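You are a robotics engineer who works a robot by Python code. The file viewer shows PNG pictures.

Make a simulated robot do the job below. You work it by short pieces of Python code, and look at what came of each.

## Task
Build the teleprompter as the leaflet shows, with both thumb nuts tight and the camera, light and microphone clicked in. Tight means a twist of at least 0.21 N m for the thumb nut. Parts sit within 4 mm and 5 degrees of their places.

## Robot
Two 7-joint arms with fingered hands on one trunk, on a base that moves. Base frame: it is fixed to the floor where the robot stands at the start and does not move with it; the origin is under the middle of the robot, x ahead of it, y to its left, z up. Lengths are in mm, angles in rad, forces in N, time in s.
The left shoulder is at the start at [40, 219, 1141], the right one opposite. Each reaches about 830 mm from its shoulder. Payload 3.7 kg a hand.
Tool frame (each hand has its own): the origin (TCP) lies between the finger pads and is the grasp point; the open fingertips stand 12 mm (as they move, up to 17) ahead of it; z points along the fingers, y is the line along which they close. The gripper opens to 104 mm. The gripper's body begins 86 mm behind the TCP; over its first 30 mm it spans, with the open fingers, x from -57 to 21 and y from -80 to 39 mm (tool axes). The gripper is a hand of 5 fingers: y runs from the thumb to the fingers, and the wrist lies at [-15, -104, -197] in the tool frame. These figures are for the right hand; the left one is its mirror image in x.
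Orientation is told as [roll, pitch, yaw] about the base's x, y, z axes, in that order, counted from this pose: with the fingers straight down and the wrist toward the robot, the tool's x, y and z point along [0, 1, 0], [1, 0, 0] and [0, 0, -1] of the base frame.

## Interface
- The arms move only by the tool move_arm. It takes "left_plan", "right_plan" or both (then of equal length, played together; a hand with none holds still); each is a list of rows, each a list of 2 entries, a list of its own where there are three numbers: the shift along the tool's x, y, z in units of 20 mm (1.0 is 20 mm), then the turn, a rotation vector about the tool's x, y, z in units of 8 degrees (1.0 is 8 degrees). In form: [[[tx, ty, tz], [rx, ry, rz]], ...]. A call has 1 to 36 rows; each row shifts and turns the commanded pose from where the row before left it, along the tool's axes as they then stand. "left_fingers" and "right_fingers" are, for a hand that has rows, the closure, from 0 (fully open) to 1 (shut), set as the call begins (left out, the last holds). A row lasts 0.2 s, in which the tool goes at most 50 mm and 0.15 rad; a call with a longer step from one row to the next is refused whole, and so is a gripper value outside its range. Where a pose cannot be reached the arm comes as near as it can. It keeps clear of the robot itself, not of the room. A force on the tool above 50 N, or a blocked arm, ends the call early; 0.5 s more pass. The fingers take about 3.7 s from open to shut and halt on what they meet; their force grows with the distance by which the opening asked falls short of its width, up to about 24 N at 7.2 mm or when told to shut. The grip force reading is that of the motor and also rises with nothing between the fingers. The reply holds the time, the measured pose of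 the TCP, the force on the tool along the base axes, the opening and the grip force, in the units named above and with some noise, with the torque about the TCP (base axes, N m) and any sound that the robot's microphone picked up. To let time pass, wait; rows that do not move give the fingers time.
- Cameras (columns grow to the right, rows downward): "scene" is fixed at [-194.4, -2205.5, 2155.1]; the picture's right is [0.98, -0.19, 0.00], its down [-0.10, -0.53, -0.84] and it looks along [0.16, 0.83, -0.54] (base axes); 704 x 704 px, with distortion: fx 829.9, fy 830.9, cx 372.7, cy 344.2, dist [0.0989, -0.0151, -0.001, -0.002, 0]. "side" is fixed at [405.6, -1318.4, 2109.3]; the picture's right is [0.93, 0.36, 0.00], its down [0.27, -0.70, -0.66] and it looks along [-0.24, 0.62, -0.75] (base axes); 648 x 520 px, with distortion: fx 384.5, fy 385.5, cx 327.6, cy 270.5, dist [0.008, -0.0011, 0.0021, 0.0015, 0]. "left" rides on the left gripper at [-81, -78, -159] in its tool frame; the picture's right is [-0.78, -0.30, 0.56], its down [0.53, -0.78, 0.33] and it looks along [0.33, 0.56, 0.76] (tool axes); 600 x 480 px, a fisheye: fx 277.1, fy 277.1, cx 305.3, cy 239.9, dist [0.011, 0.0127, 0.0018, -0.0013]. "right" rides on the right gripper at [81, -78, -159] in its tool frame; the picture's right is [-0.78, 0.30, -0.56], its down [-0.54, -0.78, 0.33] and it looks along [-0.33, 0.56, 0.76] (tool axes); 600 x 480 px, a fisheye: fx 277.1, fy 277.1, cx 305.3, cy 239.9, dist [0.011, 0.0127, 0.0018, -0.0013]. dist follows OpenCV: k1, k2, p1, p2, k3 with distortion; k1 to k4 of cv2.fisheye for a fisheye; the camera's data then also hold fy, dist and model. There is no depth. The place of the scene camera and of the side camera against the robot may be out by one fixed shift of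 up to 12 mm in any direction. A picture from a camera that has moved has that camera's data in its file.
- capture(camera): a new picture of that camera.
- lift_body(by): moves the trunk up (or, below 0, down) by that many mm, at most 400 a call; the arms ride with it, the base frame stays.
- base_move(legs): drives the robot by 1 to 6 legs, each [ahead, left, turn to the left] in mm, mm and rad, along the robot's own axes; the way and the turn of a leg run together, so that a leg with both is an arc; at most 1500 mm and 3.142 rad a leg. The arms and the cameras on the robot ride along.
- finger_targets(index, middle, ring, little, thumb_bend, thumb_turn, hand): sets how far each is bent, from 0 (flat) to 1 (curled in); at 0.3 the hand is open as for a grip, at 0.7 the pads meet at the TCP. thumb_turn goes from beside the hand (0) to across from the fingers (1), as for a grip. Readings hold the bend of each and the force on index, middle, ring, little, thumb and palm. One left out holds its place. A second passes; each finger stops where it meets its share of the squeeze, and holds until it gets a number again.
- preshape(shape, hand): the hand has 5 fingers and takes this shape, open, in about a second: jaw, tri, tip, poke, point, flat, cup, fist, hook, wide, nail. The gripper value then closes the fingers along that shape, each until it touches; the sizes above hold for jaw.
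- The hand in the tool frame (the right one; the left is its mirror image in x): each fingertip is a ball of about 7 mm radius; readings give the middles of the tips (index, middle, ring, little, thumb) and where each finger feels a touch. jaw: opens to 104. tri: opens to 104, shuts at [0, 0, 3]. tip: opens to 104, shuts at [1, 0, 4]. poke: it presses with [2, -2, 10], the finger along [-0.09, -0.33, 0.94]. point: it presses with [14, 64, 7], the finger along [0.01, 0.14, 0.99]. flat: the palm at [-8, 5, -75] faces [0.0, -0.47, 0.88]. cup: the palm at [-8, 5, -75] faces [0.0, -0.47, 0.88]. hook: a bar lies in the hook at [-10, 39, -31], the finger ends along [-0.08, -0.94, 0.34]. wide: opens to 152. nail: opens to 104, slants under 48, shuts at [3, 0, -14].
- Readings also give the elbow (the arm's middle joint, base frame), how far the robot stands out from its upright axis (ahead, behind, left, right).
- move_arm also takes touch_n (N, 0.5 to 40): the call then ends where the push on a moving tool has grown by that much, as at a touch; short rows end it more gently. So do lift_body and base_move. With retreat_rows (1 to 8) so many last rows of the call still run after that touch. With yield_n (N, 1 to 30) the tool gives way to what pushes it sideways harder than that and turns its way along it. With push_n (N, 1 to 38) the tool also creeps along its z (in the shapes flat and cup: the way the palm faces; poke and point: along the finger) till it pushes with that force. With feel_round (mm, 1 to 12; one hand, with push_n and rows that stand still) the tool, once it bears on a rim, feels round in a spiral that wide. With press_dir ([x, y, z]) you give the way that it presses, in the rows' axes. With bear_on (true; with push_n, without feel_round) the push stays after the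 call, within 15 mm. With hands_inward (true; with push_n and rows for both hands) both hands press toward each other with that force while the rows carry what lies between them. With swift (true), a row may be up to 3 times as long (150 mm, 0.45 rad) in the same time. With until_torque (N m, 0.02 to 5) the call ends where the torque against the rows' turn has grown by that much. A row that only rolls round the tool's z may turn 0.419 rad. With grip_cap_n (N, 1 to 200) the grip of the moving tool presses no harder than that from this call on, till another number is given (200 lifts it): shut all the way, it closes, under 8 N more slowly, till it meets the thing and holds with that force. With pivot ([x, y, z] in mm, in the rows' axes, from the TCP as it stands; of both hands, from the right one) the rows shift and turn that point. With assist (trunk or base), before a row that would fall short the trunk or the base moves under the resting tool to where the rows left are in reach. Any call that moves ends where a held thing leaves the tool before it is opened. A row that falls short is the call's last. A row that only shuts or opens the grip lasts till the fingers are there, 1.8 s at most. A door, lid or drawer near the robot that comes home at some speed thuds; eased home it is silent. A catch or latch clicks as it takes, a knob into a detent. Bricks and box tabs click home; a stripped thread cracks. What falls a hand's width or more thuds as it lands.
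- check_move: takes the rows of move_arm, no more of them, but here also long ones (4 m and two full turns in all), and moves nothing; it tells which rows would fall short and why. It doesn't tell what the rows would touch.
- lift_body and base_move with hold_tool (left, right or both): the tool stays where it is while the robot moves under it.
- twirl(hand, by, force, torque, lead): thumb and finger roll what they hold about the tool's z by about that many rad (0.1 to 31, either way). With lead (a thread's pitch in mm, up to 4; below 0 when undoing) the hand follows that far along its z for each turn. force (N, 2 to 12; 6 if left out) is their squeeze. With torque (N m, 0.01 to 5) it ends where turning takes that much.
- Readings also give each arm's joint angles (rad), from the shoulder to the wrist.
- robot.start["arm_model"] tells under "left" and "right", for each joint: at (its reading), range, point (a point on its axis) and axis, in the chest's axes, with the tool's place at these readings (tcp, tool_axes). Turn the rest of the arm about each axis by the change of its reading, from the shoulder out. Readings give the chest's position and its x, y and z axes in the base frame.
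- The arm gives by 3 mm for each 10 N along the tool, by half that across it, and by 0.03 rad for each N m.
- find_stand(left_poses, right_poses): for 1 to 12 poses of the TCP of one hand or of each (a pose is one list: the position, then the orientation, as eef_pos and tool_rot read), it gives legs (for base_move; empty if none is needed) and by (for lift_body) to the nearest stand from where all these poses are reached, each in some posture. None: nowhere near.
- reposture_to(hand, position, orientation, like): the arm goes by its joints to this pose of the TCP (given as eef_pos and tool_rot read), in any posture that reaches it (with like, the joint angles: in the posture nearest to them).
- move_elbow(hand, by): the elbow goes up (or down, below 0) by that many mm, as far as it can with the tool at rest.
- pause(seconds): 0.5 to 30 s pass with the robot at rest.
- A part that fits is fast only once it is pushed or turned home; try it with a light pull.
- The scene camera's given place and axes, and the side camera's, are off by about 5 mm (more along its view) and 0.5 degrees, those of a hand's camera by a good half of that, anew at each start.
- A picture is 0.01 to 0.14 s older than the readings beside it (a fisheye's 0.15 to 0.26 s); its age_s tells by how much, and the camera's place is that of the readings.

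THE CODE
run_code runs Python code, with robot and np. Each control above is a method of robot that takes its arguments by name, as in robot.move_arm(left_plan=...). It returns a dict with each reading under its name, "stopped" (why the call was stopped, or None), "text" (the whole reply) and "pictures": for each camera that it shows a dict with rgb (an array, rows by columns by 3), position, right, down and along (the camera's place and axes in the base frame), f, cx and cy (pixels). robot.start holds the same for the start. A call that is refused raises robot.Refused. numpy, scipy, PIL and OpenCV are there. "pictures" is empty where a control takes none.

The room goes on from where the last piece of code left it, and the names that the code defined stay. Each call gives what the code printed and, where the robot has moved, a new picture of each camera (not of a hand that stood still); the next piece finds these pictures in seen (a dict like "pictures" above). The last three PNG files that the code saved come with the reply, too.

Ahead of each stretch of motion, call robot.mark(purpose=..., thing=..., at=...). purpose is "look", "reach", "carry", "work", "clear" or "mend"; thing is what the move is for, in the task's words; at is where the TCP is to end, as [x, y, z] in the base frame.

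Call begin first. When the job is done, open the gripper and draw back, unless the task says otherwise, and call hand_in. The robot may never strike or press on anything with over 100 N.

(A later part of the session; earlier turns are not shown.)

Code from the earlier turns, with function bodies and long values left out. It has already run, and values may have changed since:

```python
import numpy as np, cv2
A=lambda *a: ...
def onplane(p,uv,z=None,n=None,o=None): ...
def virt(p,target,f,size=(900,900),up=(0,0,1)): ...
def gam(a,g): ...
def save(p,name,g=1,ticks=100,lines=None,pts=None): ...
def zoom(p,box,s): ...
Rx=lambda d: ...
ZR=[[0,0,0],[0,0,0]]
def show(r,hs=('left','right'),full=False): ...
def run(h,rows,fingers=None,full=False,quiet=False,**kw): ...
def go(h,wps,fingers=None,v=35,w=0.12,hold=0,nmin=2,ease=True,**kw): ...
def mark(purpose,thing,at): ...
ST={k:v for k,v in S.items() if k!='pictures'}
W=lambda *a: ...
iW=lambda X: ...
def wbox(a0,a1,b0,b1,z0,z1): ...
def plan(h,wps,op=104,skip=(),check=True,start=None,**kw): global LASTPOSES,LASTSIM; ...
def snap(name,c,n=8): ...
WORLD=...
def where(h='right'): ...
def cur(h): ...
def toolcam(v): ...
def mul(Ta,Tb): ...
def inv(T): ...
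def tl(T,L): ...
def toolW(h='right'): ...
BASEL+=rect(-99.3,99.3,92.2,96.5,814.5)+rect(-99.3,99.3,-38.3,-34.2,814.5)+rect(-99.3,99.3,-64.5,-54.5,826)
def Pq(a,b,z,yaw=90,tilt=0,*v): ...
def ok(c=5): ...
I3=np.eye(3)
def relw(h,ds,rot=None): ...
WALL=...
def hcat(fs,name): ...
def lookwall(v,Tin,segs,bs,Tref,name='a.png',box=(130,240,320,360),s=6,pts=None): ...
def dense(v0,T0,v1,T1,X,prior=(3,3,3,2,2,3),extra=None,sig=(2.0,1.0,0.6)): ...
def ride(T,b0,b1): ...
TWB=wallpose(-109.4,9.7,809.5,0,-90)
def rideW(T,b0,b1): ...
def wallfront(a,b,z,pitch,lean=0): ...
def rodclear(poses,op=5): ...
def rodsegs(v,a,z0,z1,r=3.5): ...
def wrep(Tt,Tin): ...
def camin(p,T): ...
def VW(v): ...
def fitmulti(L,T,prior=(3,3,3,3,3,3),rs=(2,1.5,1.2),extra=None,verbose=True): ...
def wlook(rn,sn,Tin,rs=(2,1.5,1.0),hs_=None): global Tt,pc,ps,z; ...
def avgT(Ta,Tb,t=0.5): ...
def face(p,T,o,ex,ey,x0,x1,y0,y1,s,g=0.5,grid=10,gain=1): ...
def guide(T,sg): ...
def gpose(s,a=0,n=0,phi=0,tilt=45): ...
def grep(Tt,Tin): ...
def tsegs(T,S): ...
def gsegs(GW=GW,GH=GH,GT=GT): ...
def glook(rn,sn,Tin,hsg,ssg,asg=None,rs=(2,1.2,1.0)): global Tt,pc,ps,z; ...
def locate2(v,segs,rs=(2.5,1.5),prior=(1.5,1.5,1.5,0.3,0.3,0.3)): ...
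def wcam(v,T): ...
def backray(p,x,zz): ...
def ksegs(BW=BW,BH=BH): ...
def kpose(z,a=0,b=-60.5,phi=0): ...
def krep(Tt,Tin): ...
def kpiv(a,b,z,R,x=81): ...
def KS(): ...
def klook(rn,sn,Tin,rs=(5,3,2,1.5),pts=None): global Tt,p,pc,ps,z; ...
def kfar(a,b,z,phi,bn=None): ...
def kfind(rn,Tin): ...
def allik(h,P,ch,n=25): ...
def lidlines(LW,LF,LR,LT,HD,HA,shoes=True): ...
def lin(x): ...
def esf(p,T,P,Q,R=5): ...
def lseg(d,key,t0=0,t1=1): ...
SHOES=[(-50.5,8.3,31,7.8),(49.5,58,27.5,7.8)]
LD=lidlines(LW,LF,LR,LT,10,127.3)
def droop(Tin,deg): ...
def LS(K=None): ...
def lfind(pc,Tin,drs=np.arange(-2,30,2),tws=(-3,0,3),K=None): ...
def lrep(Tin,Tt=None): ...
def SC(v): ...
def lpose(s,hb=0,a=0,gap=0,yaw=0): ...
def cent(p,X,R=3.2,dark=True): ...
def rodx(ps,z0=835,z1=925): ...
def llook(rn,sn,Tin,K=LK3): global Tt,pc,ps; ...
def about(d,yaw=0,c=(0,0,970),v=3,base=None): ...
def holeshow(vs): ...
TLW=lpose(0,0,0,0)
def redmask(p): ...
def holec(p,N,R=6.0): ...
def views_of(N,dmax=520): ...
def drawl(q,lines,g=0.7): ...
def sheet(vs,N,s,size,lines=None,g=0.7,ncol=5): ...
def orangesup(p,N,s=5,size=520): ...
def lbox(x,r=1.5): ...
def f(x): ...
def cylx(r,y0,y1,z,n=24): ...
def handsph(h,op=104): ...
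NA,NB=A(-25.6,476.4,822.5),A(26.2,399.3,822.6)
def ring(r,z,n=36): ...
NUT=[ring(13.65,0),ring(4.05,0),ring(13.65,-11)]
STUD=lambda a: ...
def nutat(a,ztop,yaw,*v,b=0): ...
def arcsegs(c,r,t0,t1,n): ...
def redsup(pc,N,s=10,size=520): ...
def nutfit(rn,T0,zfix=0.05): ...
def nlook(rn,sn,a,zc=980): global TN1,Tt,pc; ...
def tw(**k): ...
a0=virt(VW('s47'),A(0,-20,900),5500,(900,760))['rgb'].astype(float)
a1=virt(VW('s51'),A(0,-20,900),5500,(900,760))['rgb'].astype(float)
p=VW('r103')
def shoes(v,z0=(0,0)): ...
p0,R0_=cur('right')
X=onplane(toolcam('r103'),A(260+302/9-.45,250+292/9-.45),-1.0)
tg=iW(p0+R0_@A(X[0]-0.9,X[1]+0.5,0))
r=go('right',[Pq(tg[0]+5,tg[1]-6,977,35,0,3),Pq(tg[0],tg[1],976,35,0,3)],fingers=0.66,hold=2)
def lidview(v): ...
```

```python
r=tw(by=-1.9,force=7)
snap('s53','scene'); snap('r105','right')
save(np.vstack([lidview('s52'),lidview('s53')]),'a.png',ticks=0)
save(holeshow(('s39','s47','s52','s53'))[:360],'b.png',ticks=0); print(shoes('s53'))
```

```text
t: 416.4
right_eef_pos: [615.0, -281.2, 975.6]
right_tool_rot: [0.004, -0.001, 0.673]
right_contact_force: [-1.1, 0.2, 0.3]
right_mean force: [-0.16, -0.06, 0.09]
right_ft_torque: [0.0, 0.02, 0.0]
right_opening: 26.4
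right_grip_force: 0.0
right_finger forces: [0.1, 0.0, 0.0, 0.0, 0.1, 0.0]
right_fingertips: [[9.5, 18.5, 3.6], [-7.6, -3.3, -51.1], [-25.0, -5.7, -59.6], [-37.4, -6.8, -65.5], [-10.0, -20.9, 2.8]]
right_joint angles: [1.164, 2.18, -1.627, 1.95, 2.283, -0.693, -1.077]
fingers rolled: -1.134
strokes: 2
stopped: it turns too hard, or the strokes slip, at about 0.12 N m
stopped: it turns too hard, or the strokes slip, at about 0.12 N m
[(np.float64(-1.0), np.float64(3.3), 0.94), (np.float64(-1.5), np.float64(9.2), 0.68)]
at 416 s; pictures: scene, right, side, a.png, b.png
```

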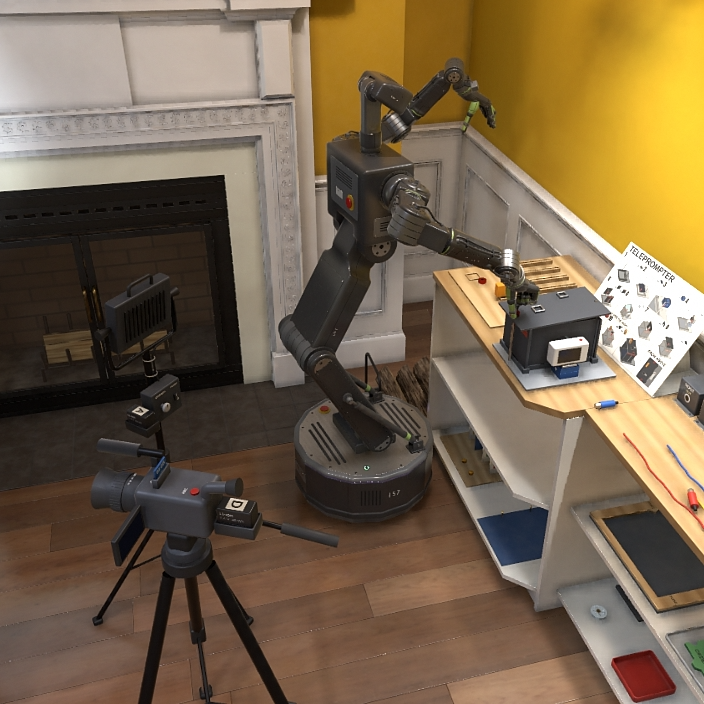

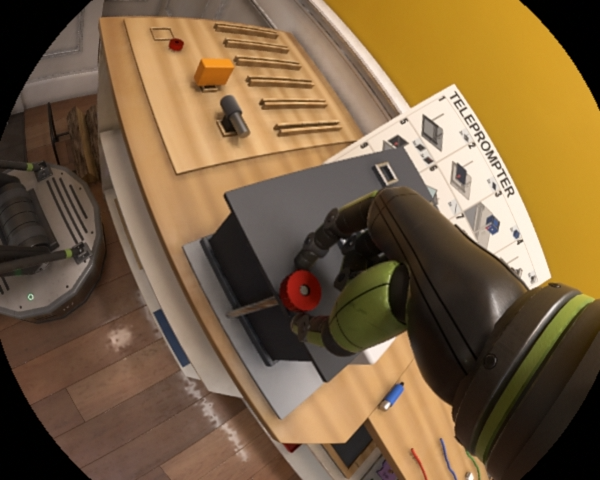

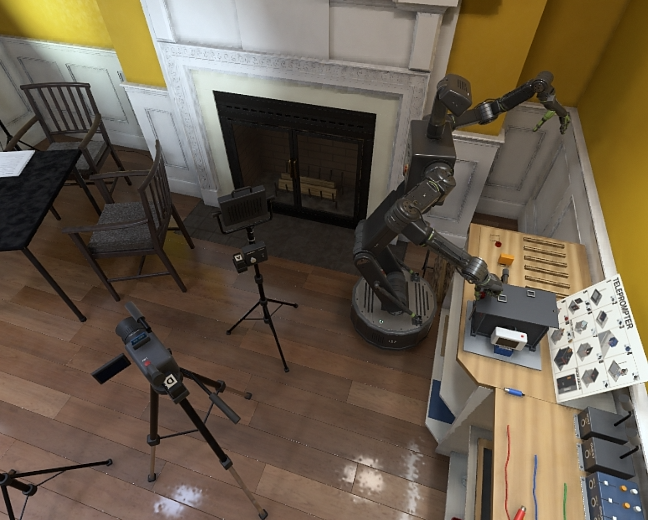

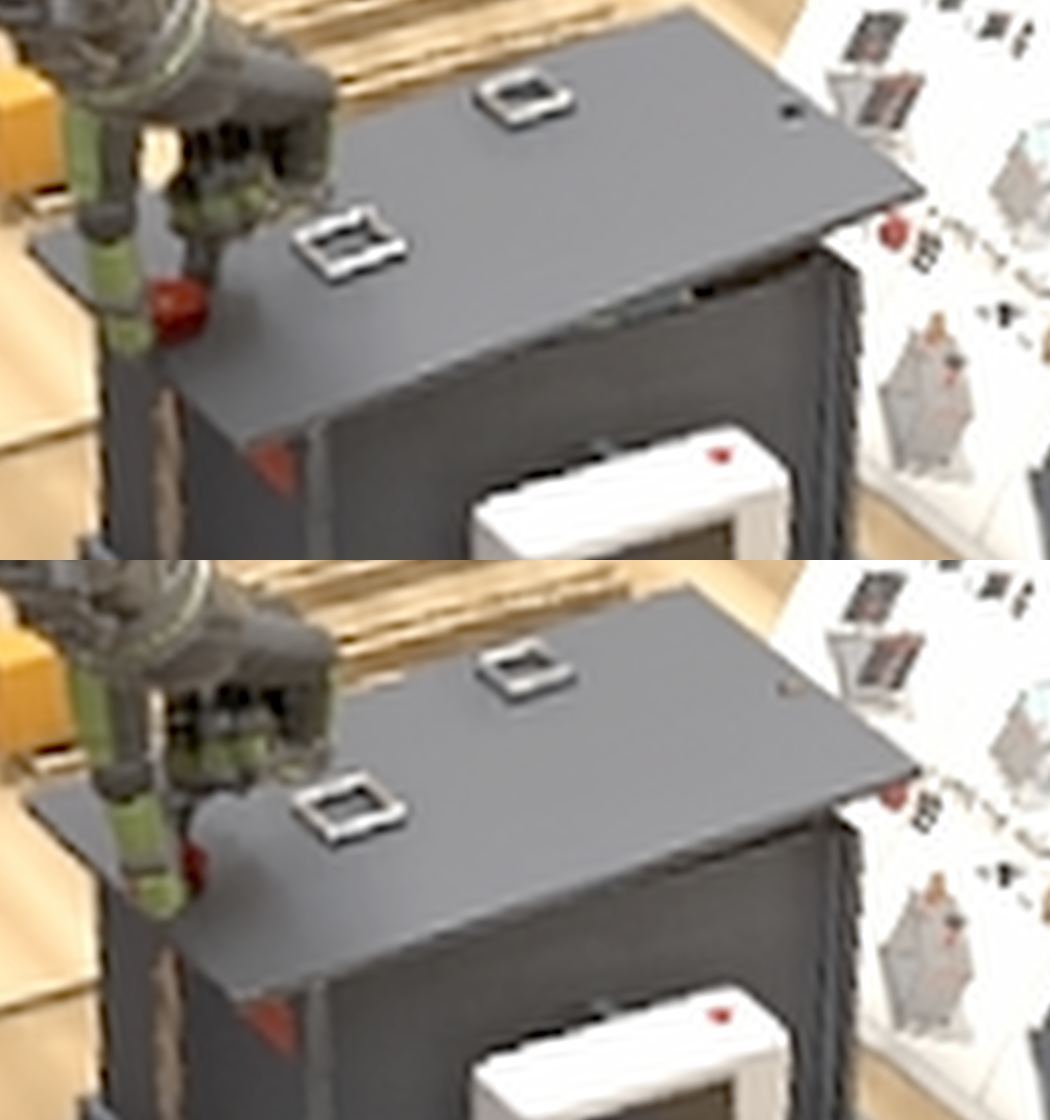

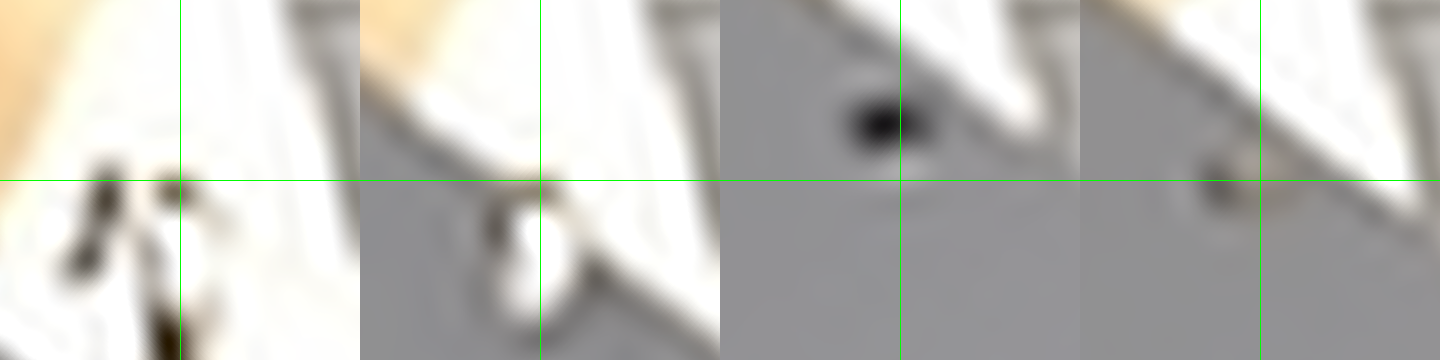

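```python
r=run('right',[ZR]*4,1.0,grip_cap_n=14); print(r['right_fingertips'])
def turn(deg,step=9,piv=(0.9,-1.0,0),**kw):
    n=int(np.ceil(abs(deg)/step)); return run('right',[[[0,0,0],[0,0,deg/n/8]]]*n,None,pivot=list(piv),**kw)
r=turn(-105,until_torque=0.4)
snap('s54','scene'); snap('r106','right')
save(np.vstack([lidview('s53'),lidview('s54')]),'a.png',ticks=0)
save(holeshow(('s39','s47','s53','s54'))[:360],'b.png',ticks=0); print(shoes('s54'))
```

```text
t 418.1 stopped: None
  right pos [ 615.6 -282.3  975.8] rot [ 0.005 -0.002  0.67 ] F [-1.5 -2.4  1. ] T [-0.01  0.    0.02] open 19.3 grip 13.9 ff [13.1  0.   0.   0.  15.3  0. ]
     q [ 1.162  2.182 -1.627  1.951  2.281 -0.693 -1.077] margin 0.38 chest [ 264.8  162.8 1234.8]
  > left_mean force: [-0.11, 0.1, 0.1]
  > right_mean force: [-1.03, -1.53, 0.25]
  > right_touch: [[-0.5, 13.6, 3.5], -, -, -, [-1.1, -13.4, 2.9]]
  > right joints allow a turn about the tool's z of: [0.524, -2.793]
[[0.9, 16.9, 4.3], [-8.5, -4.5, -55.3], [-24.0, -6.9, -62.9], [-35.8, -7.4, -68.7], [0.0, -18.3, 3.4]]
t 421.0 stopped: None
  right pos [ 614.4 -281.   975.7] rot [-0.003  0.001  2.51 ] F [2.6 0.  0.8] T [-0.01  0.   -0.04] open 21.6 grip 13.9 ff [12.8  0.1  0.   0.  15.1  0. ]
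     q [ 1.255  1.695 -1.491  1.581  2.053 -1.801 -2.372] margin 0.21 chest [ 265.4  164.5 1233.7]
  > right_touch: [[0.8, 12.6, 4.1], -, -, -, [-2.1, -13.1, 2.8]]
  > right joints allow a turn about the tool's z of: [3.142, -0.873]
[(np.float64(-0.8), np.float64(0.5), 0.91), (np.float64(-0.8), np.float64(0.2), 0.98)]
at 421 s; pictures: scene, right, side, a.png, b.png
```

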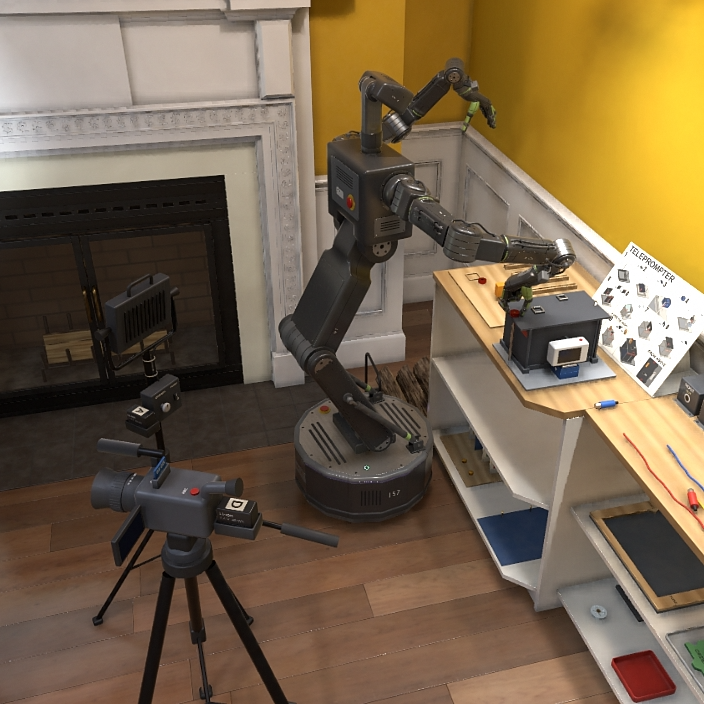

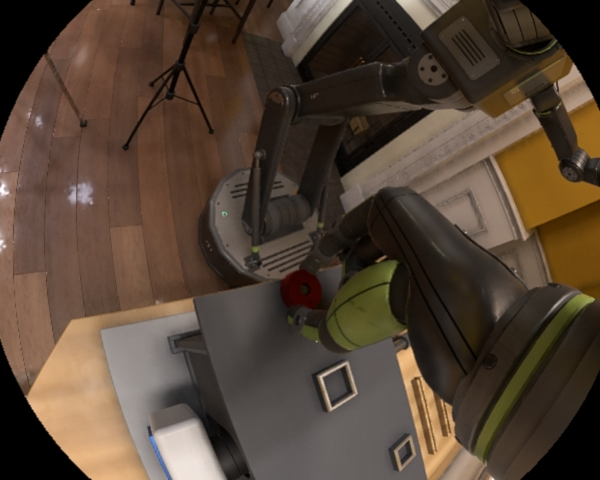

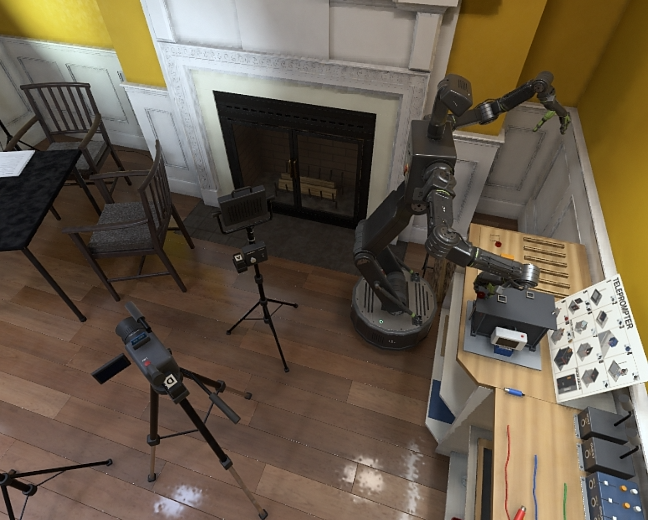

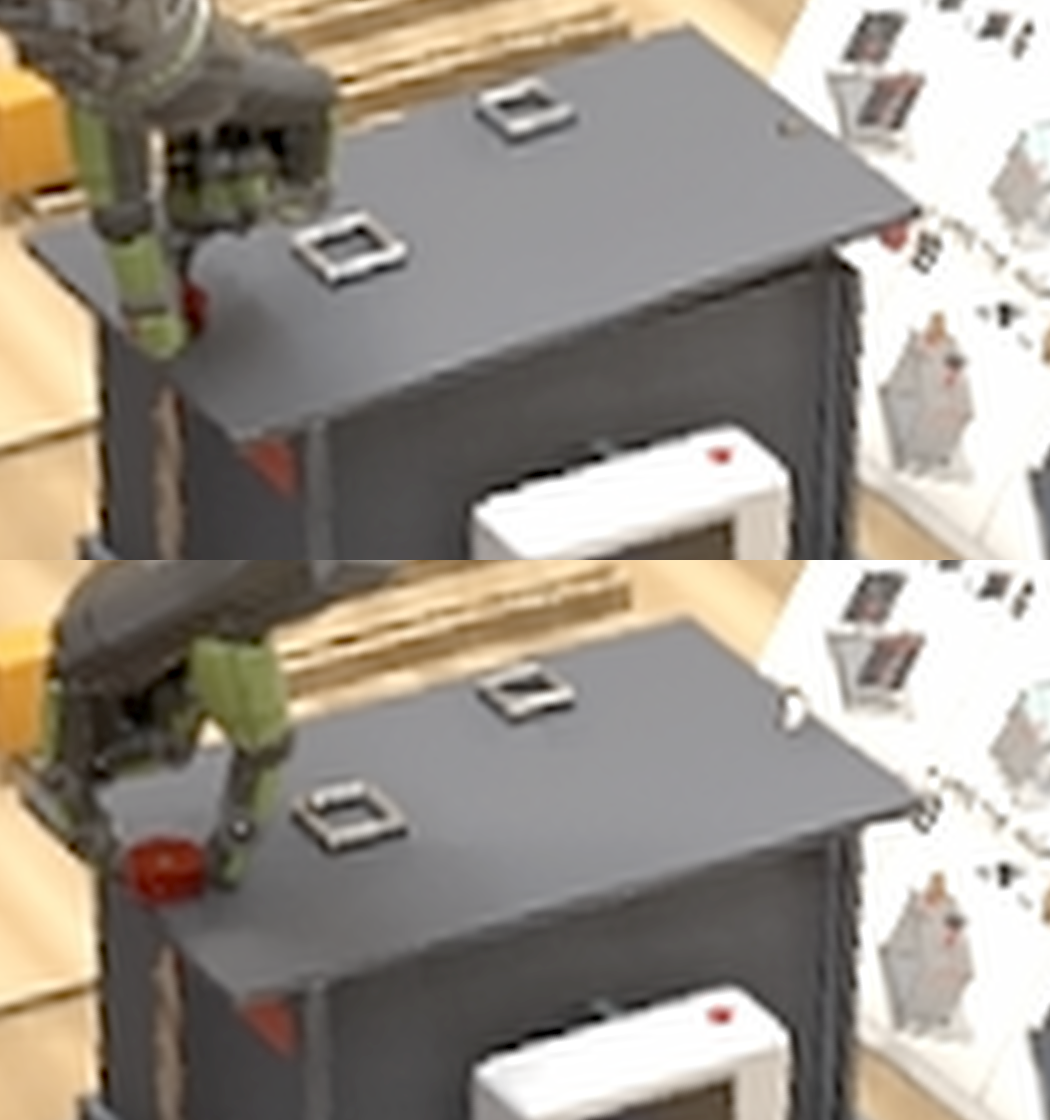

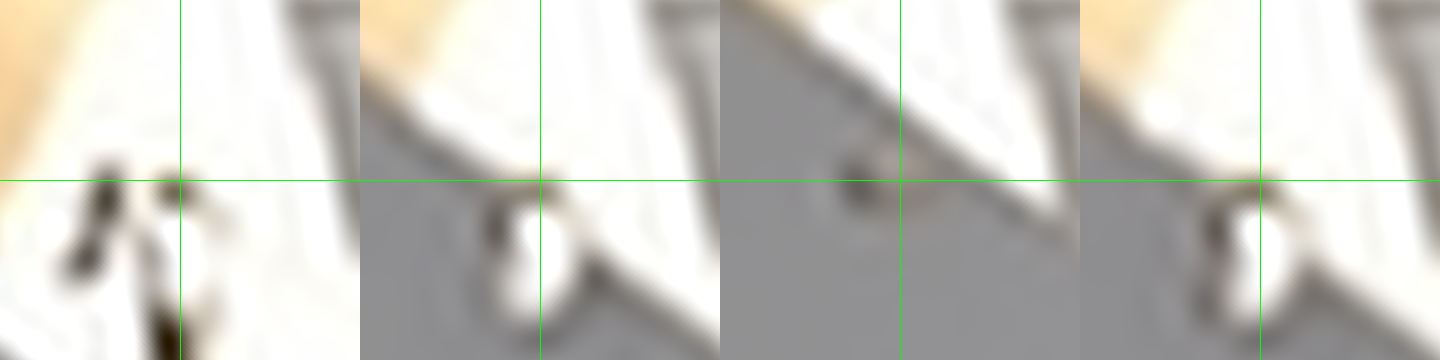

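```python
mark('clear','thumb nut',W(-122,15,1005))
r=run('right',[ZR]*3,0.58,grip_cap_n=200,quiet=True); print(r['right_opening'])
WORLD['nutN']=wbox(-141,-114,-14,14,960,976)
mark('reach','thumb nut',W(-25.6,476.4,822.3))
rows=plan('right',[Pq(-126,3,1000,138,0,14),Pq(-100,130,1005,115,0,38),Pq(-35,440,915,68,0,38),Pq(-25.6,476.4,885,62,0,22),Pq(-25.6,476.4,858,62,0,14)],op=44,skip=('nutN','rod1','lid','wallN'))
if ok(10):
    r=run('right',rows+[ZR,ZR],None)
    snap('r107','right'); pc=toolcam('r107'); Tt=toolW('right'); Tn=mul(inv(Tt),(NA,I3))
    save(np.hstack([gam(zoom(pc,(250,265,320,335),10)['rgb'],0.6),drawl(zoom(pc,(250,265,320,335),10),tl(Tn,NUT),0.6)]),'a.png',ticks=0); print(Tn[0], iW(A(ST['right_eef_pos']))-Tt[0])
    snap('s55','scene'); save(np.vstack([lidview('s47'),lidview('s55')]),'b.png',ticks=0); print(shoes('s55'))
```

```text
44.0
right rows 20 clear (38.7, 'back', 43, 0) ikerr 0.0 margin 0.18 q [ 0.92  0.76 -1.39  1.95  0.82 -0.87  0.37]
check: every row is in reach
t 427.8 stopped: None
  right pos [684.8 200.2 859. ] rot [0.    0.004 1.141] F [0.  0.1 1.4] T [ 0.   -0.01  0.01] open 43.9 grip 0.1 ff [0.  0.  0.  0.1 0.  0. ]
     q [ 1.073  0.778 -1.58   1.972  0.803 -0.796  0.494] margin 0.54 chest [ 265.5  166.8 1234.5]
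  > left_mean force: [-0.14, 0.15, 0.01]
  > right_mean force: [0.27, 0.17, 0.18]
  > right joints allow a turn about the tool's z of: [1.571, -3.316]
[-0.063  0.504 36.162] [-1.06   0.954  0.337]
[(np.float64(-0.6), np.float64(0.9), 0.95), (np.float64(-0.8), np.float64(2.2), 0.91)]
at 428 s; pictures: scene, right, side, a.png, b.png
```

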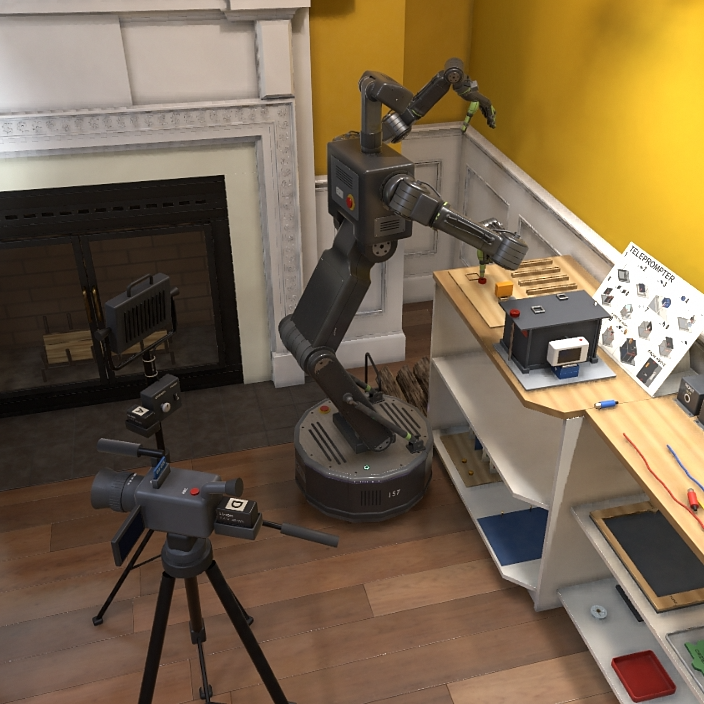

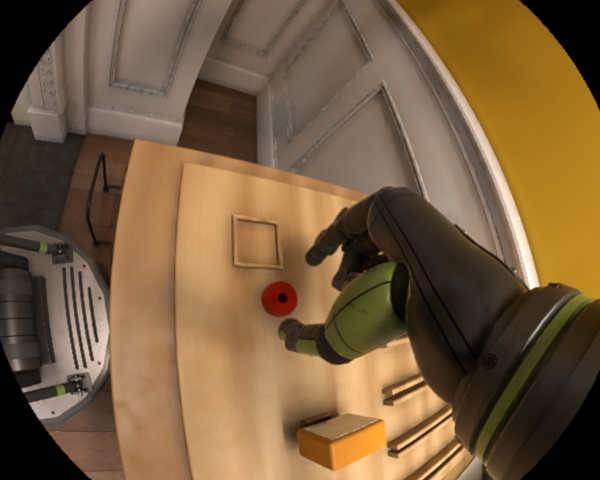

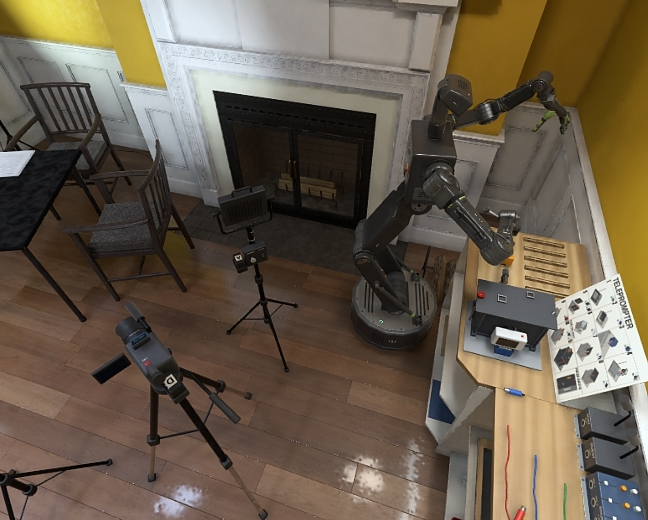

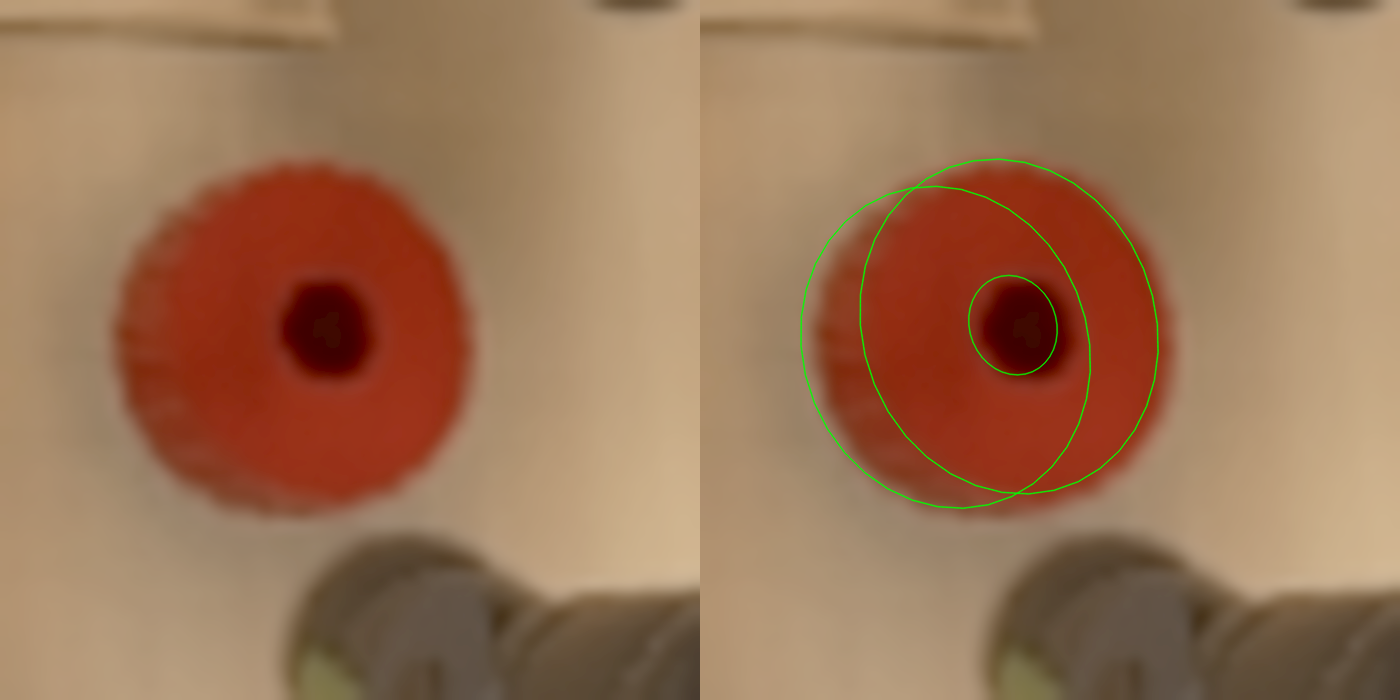

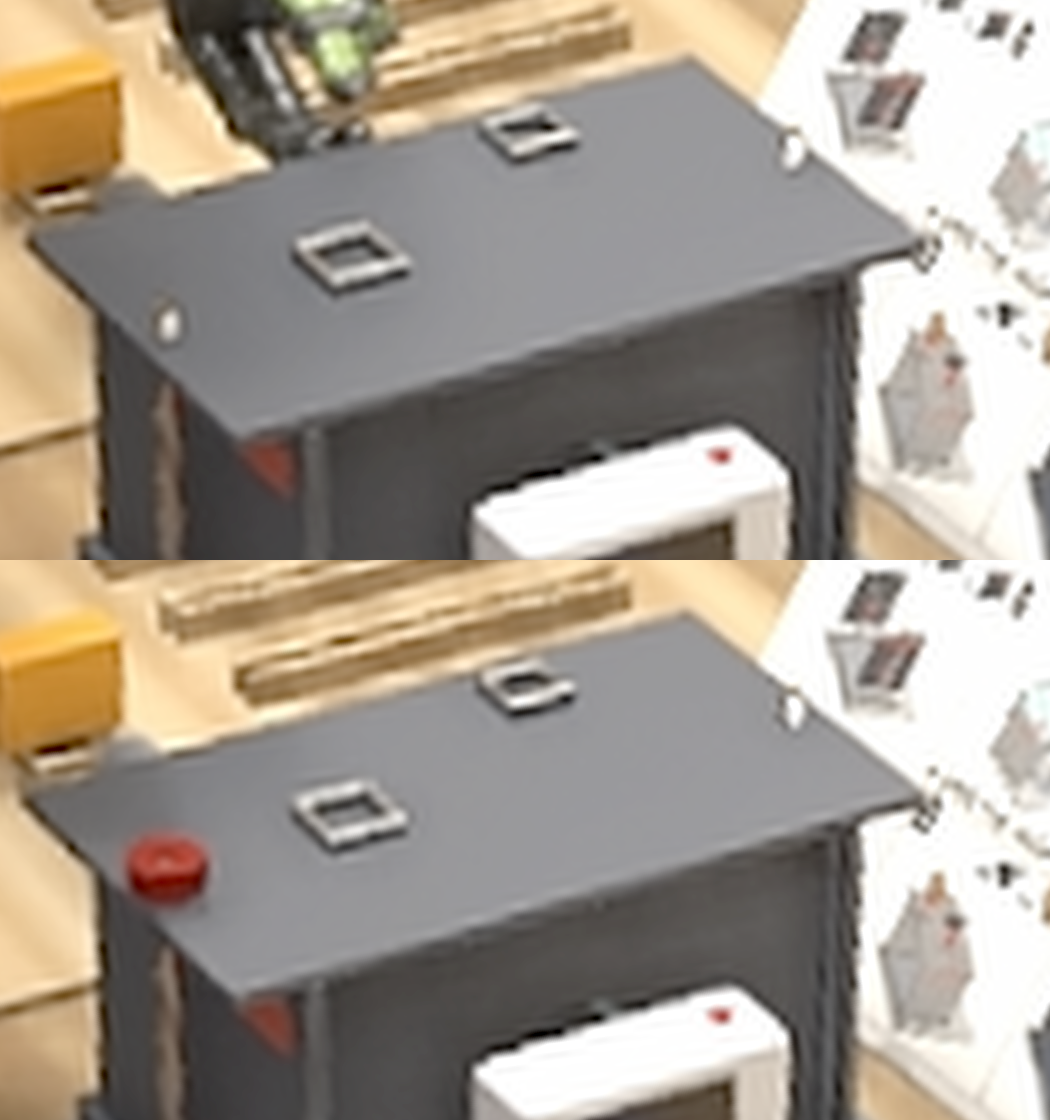

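```python
X=onplane(pc,A(250+327/10-.45,265+330/10-.45),36.3); print(X)
p0,R0_=cur('right'); tc=iW(p0+R0_@A(X[0]-0.5,X[1]+0.5,36)); print(tc)
rows=plan('right',[Pq(tc[0],tc[1],838,62,0,12),Pq(tc[0],tc[1],821.6,62,0,8)],op=40,skip=('mat','table'))
r=run('right',rows,0.64,touch_n=4,quiet=True)
if r['stopped'] is None:
    r=run('right',[ZR]*5,1.0,grip_cap_n=8)
    if 18<r['right_opening']<27:
        mark('carry','thumb nut',W(127.4,0,982))
        r=go('right',relw('right',[(0,0,16,8),(5,-5,70,20)]),hold=1)
        snap('r108','right'); TN=nutfit('r108',(A(0.5,-0.5,-0.9),Rx(180))); pc=toolcam('r108')
        save(np.hstack([gam(zoom(pc,(270,255,335,320),11)['rgb'],0.6),drawl(zoom(pc,(270,255,335,320),11),tl(TN,NUT),0.6)]),'a.png',ticks=0)
else: show(r)
```

```text
[-1.448  0.76  36.3  ]
[-23.582 476.18  822.659]
right rows 6 clear (56.5, 'light', 49, 3) ikerr 0.0 margin 0.56 q [ 0.94  0.75 -1.51  1.87  0.77 -0.75  0.41]
check: every row is in reach
t 431.9 stopped: None
  right pos [687.4 199.9 822.1] rot [ 0.004 -0.003  1.141] F [-0.9 -0.3 -0.2] T [ 0.01  0.02 -0.03] open 25.0 grip 3.8 ff [3.  0.  0.1 0.  3.  0. ]
     q [ 0.998  0.752 -1.59   1.887  0.742 -0.717  0.48 ] margin 0.63 chest [ 265.5  166.8 1234.5]
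  > left_mean force: [0.15, 0.2, -0.02]
  > right_mean force: [0.07, -0.04, 0.33]
  > right_touch: [[-1.8, 14.6, 3.7], -, -, -, [0.9, -12.3, 2.6]]
  > right joints allow a turn about the tool's z of: [1.745, -0.349]
t 433.7 stopped: None
  right pos [692.6 195.3 890.6] rot [ 0.004 -0.003  1.141] F [ 0.7 -0.3 -0.5] T [-0.02 -0.02  0.  ] open 25.0 grip 3.7 ff [3.1 0.  0.  0.  2.9 0.1]
     q [ 1.147  0.813 -1.566  2.012  0.895 -0.822  0.468] margin 0.5 chest [ 267.1  165.5 1234.9]
  > right_touch: [[-1.4, 15.2, 3.9], -, -, -, [1.4, -12.5, 3.0]]
  > right joints allow a turn about the tool's z of: [2.443, -3.316]
nut top [ 0.76  1.57 -0.9 ] tilt [0.2 0.2] dr -0.0 rms 0.34 bottom [ 0.72  1.53 14.1 ]
at 434 s; pictures: scene, right, side, a.png
```

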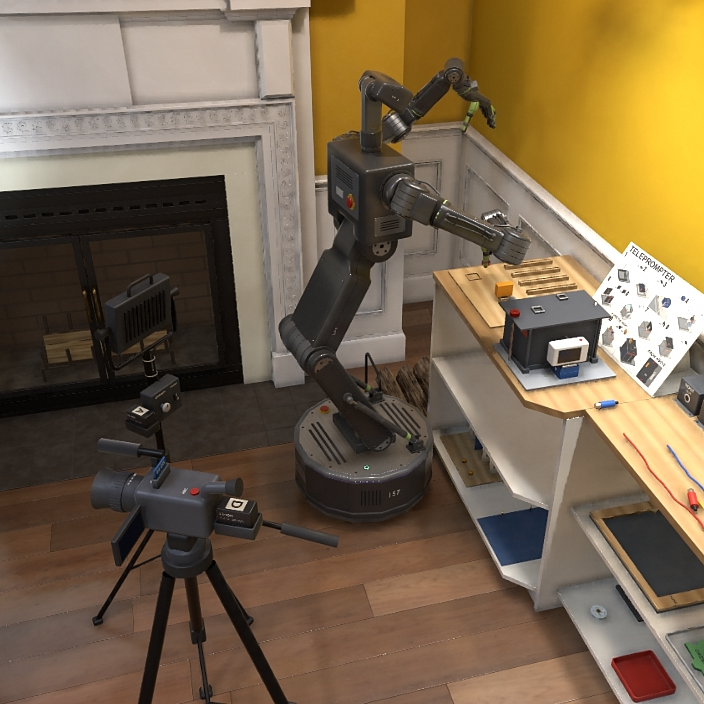

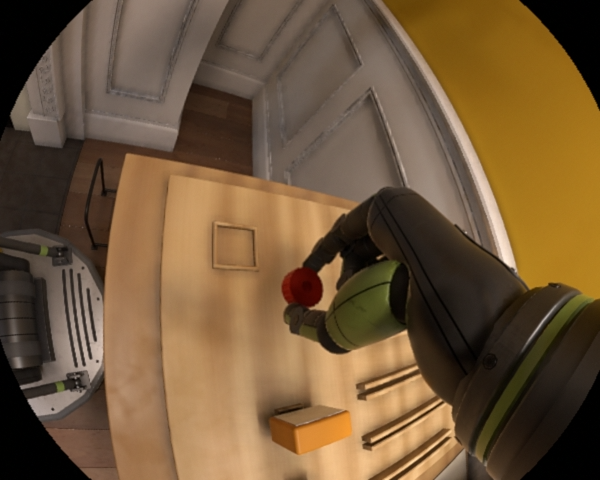

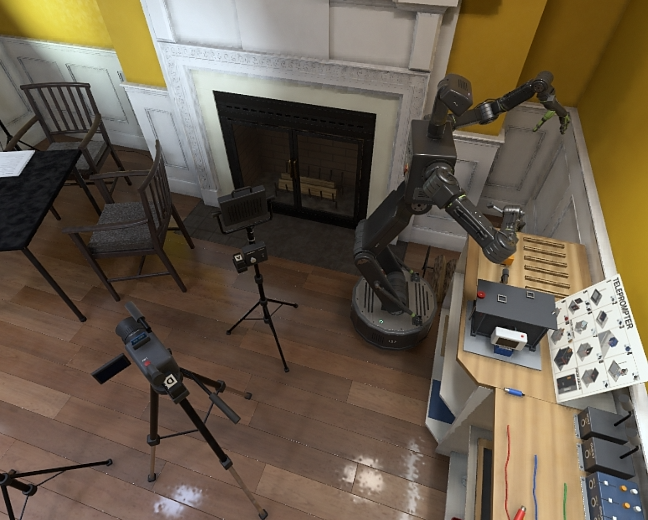

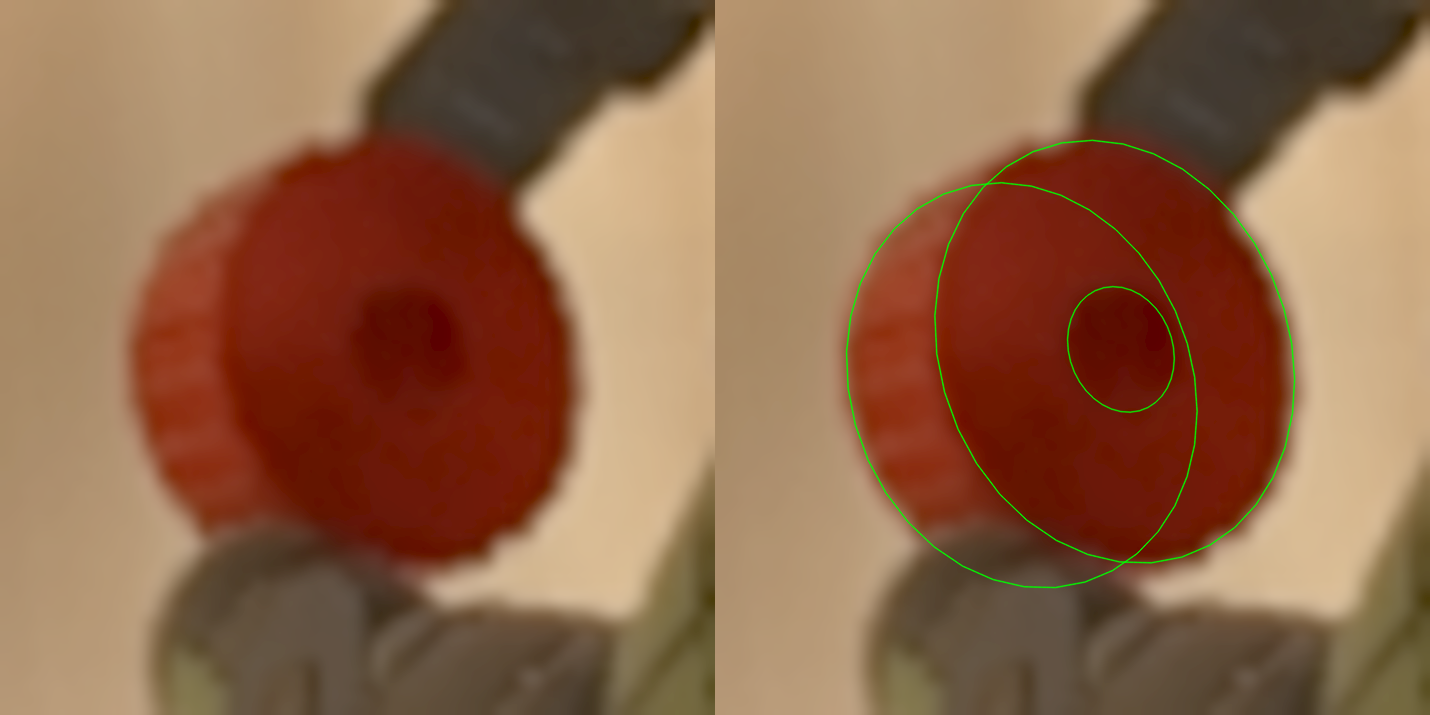

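```python
TN=(A(0.6,1.4,-0.9),Rx(180))
rows=plan('right',[Pq(15,380,985,60,0,35),Pq(110,90,1028,52,0,35),nutat(127.4,1020,50,18)],op=25)
if ok(15):
    r=run('right',rows+[ZR,ZR],1.0,grip_cap_n=8.5)
    snap('r109','right'); snap('s56','scene'); pc=toolcam('r109'); TN1=nutfit('r109',TN); Tt=toolW('right'); print('read-cmd',iW(A(ST['right_eef_pos']))-Tt[0])
    p=wcam('r109',Tt)
    save(np.hstack([gam(zoom(p,(255,260,325,325),12)['rgb'],0.6),drawl(zoom(p,(255,260,325,325),12),tl(mul(Tt,TN1),NUT)+STUD(127.4)+tl(TLW,LD),0.6)]),'a.png',ticks=0)
    save(drawl(zoom(p,(0,150,400,480),3),tl(TLW,LD)+STUD(127.4)+STUD(-127.4)+BASEL[:1],0.6),'b.png',ticks=0)
    q=virt(VW('s56'),A(127.4,0,995),20000,(700,700)); save(np.hstack([gam(q['rgb'],0.8),drawl(q,tl(mul(Tt,TN1),NUT)+STUD(127.4),0.8)]),'c.png',ticks=0)
```

```text
right rows 20 clear (38.0, 'rod2', 0, 19) ikerr 0.0 margin 0.45 q [ 1.19  1.29 -1.07  0.94  1.99 -1.31 -1.13]
check: every row is in reach
t 438.9 stopped: None
  right pos [ 868.5 -268.  1018.4] rot [ 0.003 -0.002  0.939] F [-0.7 -0.5  0.8] T [-0.07 -0.02 -0.02] open 24.7 grip 4.2 ff [3.2 0.  0.  0.  3.2 0. ]
     q [ 1.347  1.311 -1.306  0.941  2.079 -1.276 -1.152] margin 0.73 chest [ 266.7  163.8 1234.5]
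  > left_mean force: [0.04, -0.15, 0.38]
  > right_mean force: [0.06, -0.08, -0.1]
  > right_touch: [[-0.1, 15.6, 4.0], -, -, -, [1.1, -13.4, 3.5]]
  > right joints allow a turn about the tool's z of: [3.491, -0.349]
nut top [ 0.94  1.71 -0.9 ] tilt [4.1 2.7] dr -0.22 rms 0.28 bottom [ 0.23  0.64 14.05]
read-cmd [-0.242 -0.576 -0.14 ]
at 439 s; pictures: scene, right, side, a.png, b.png, c.png
```

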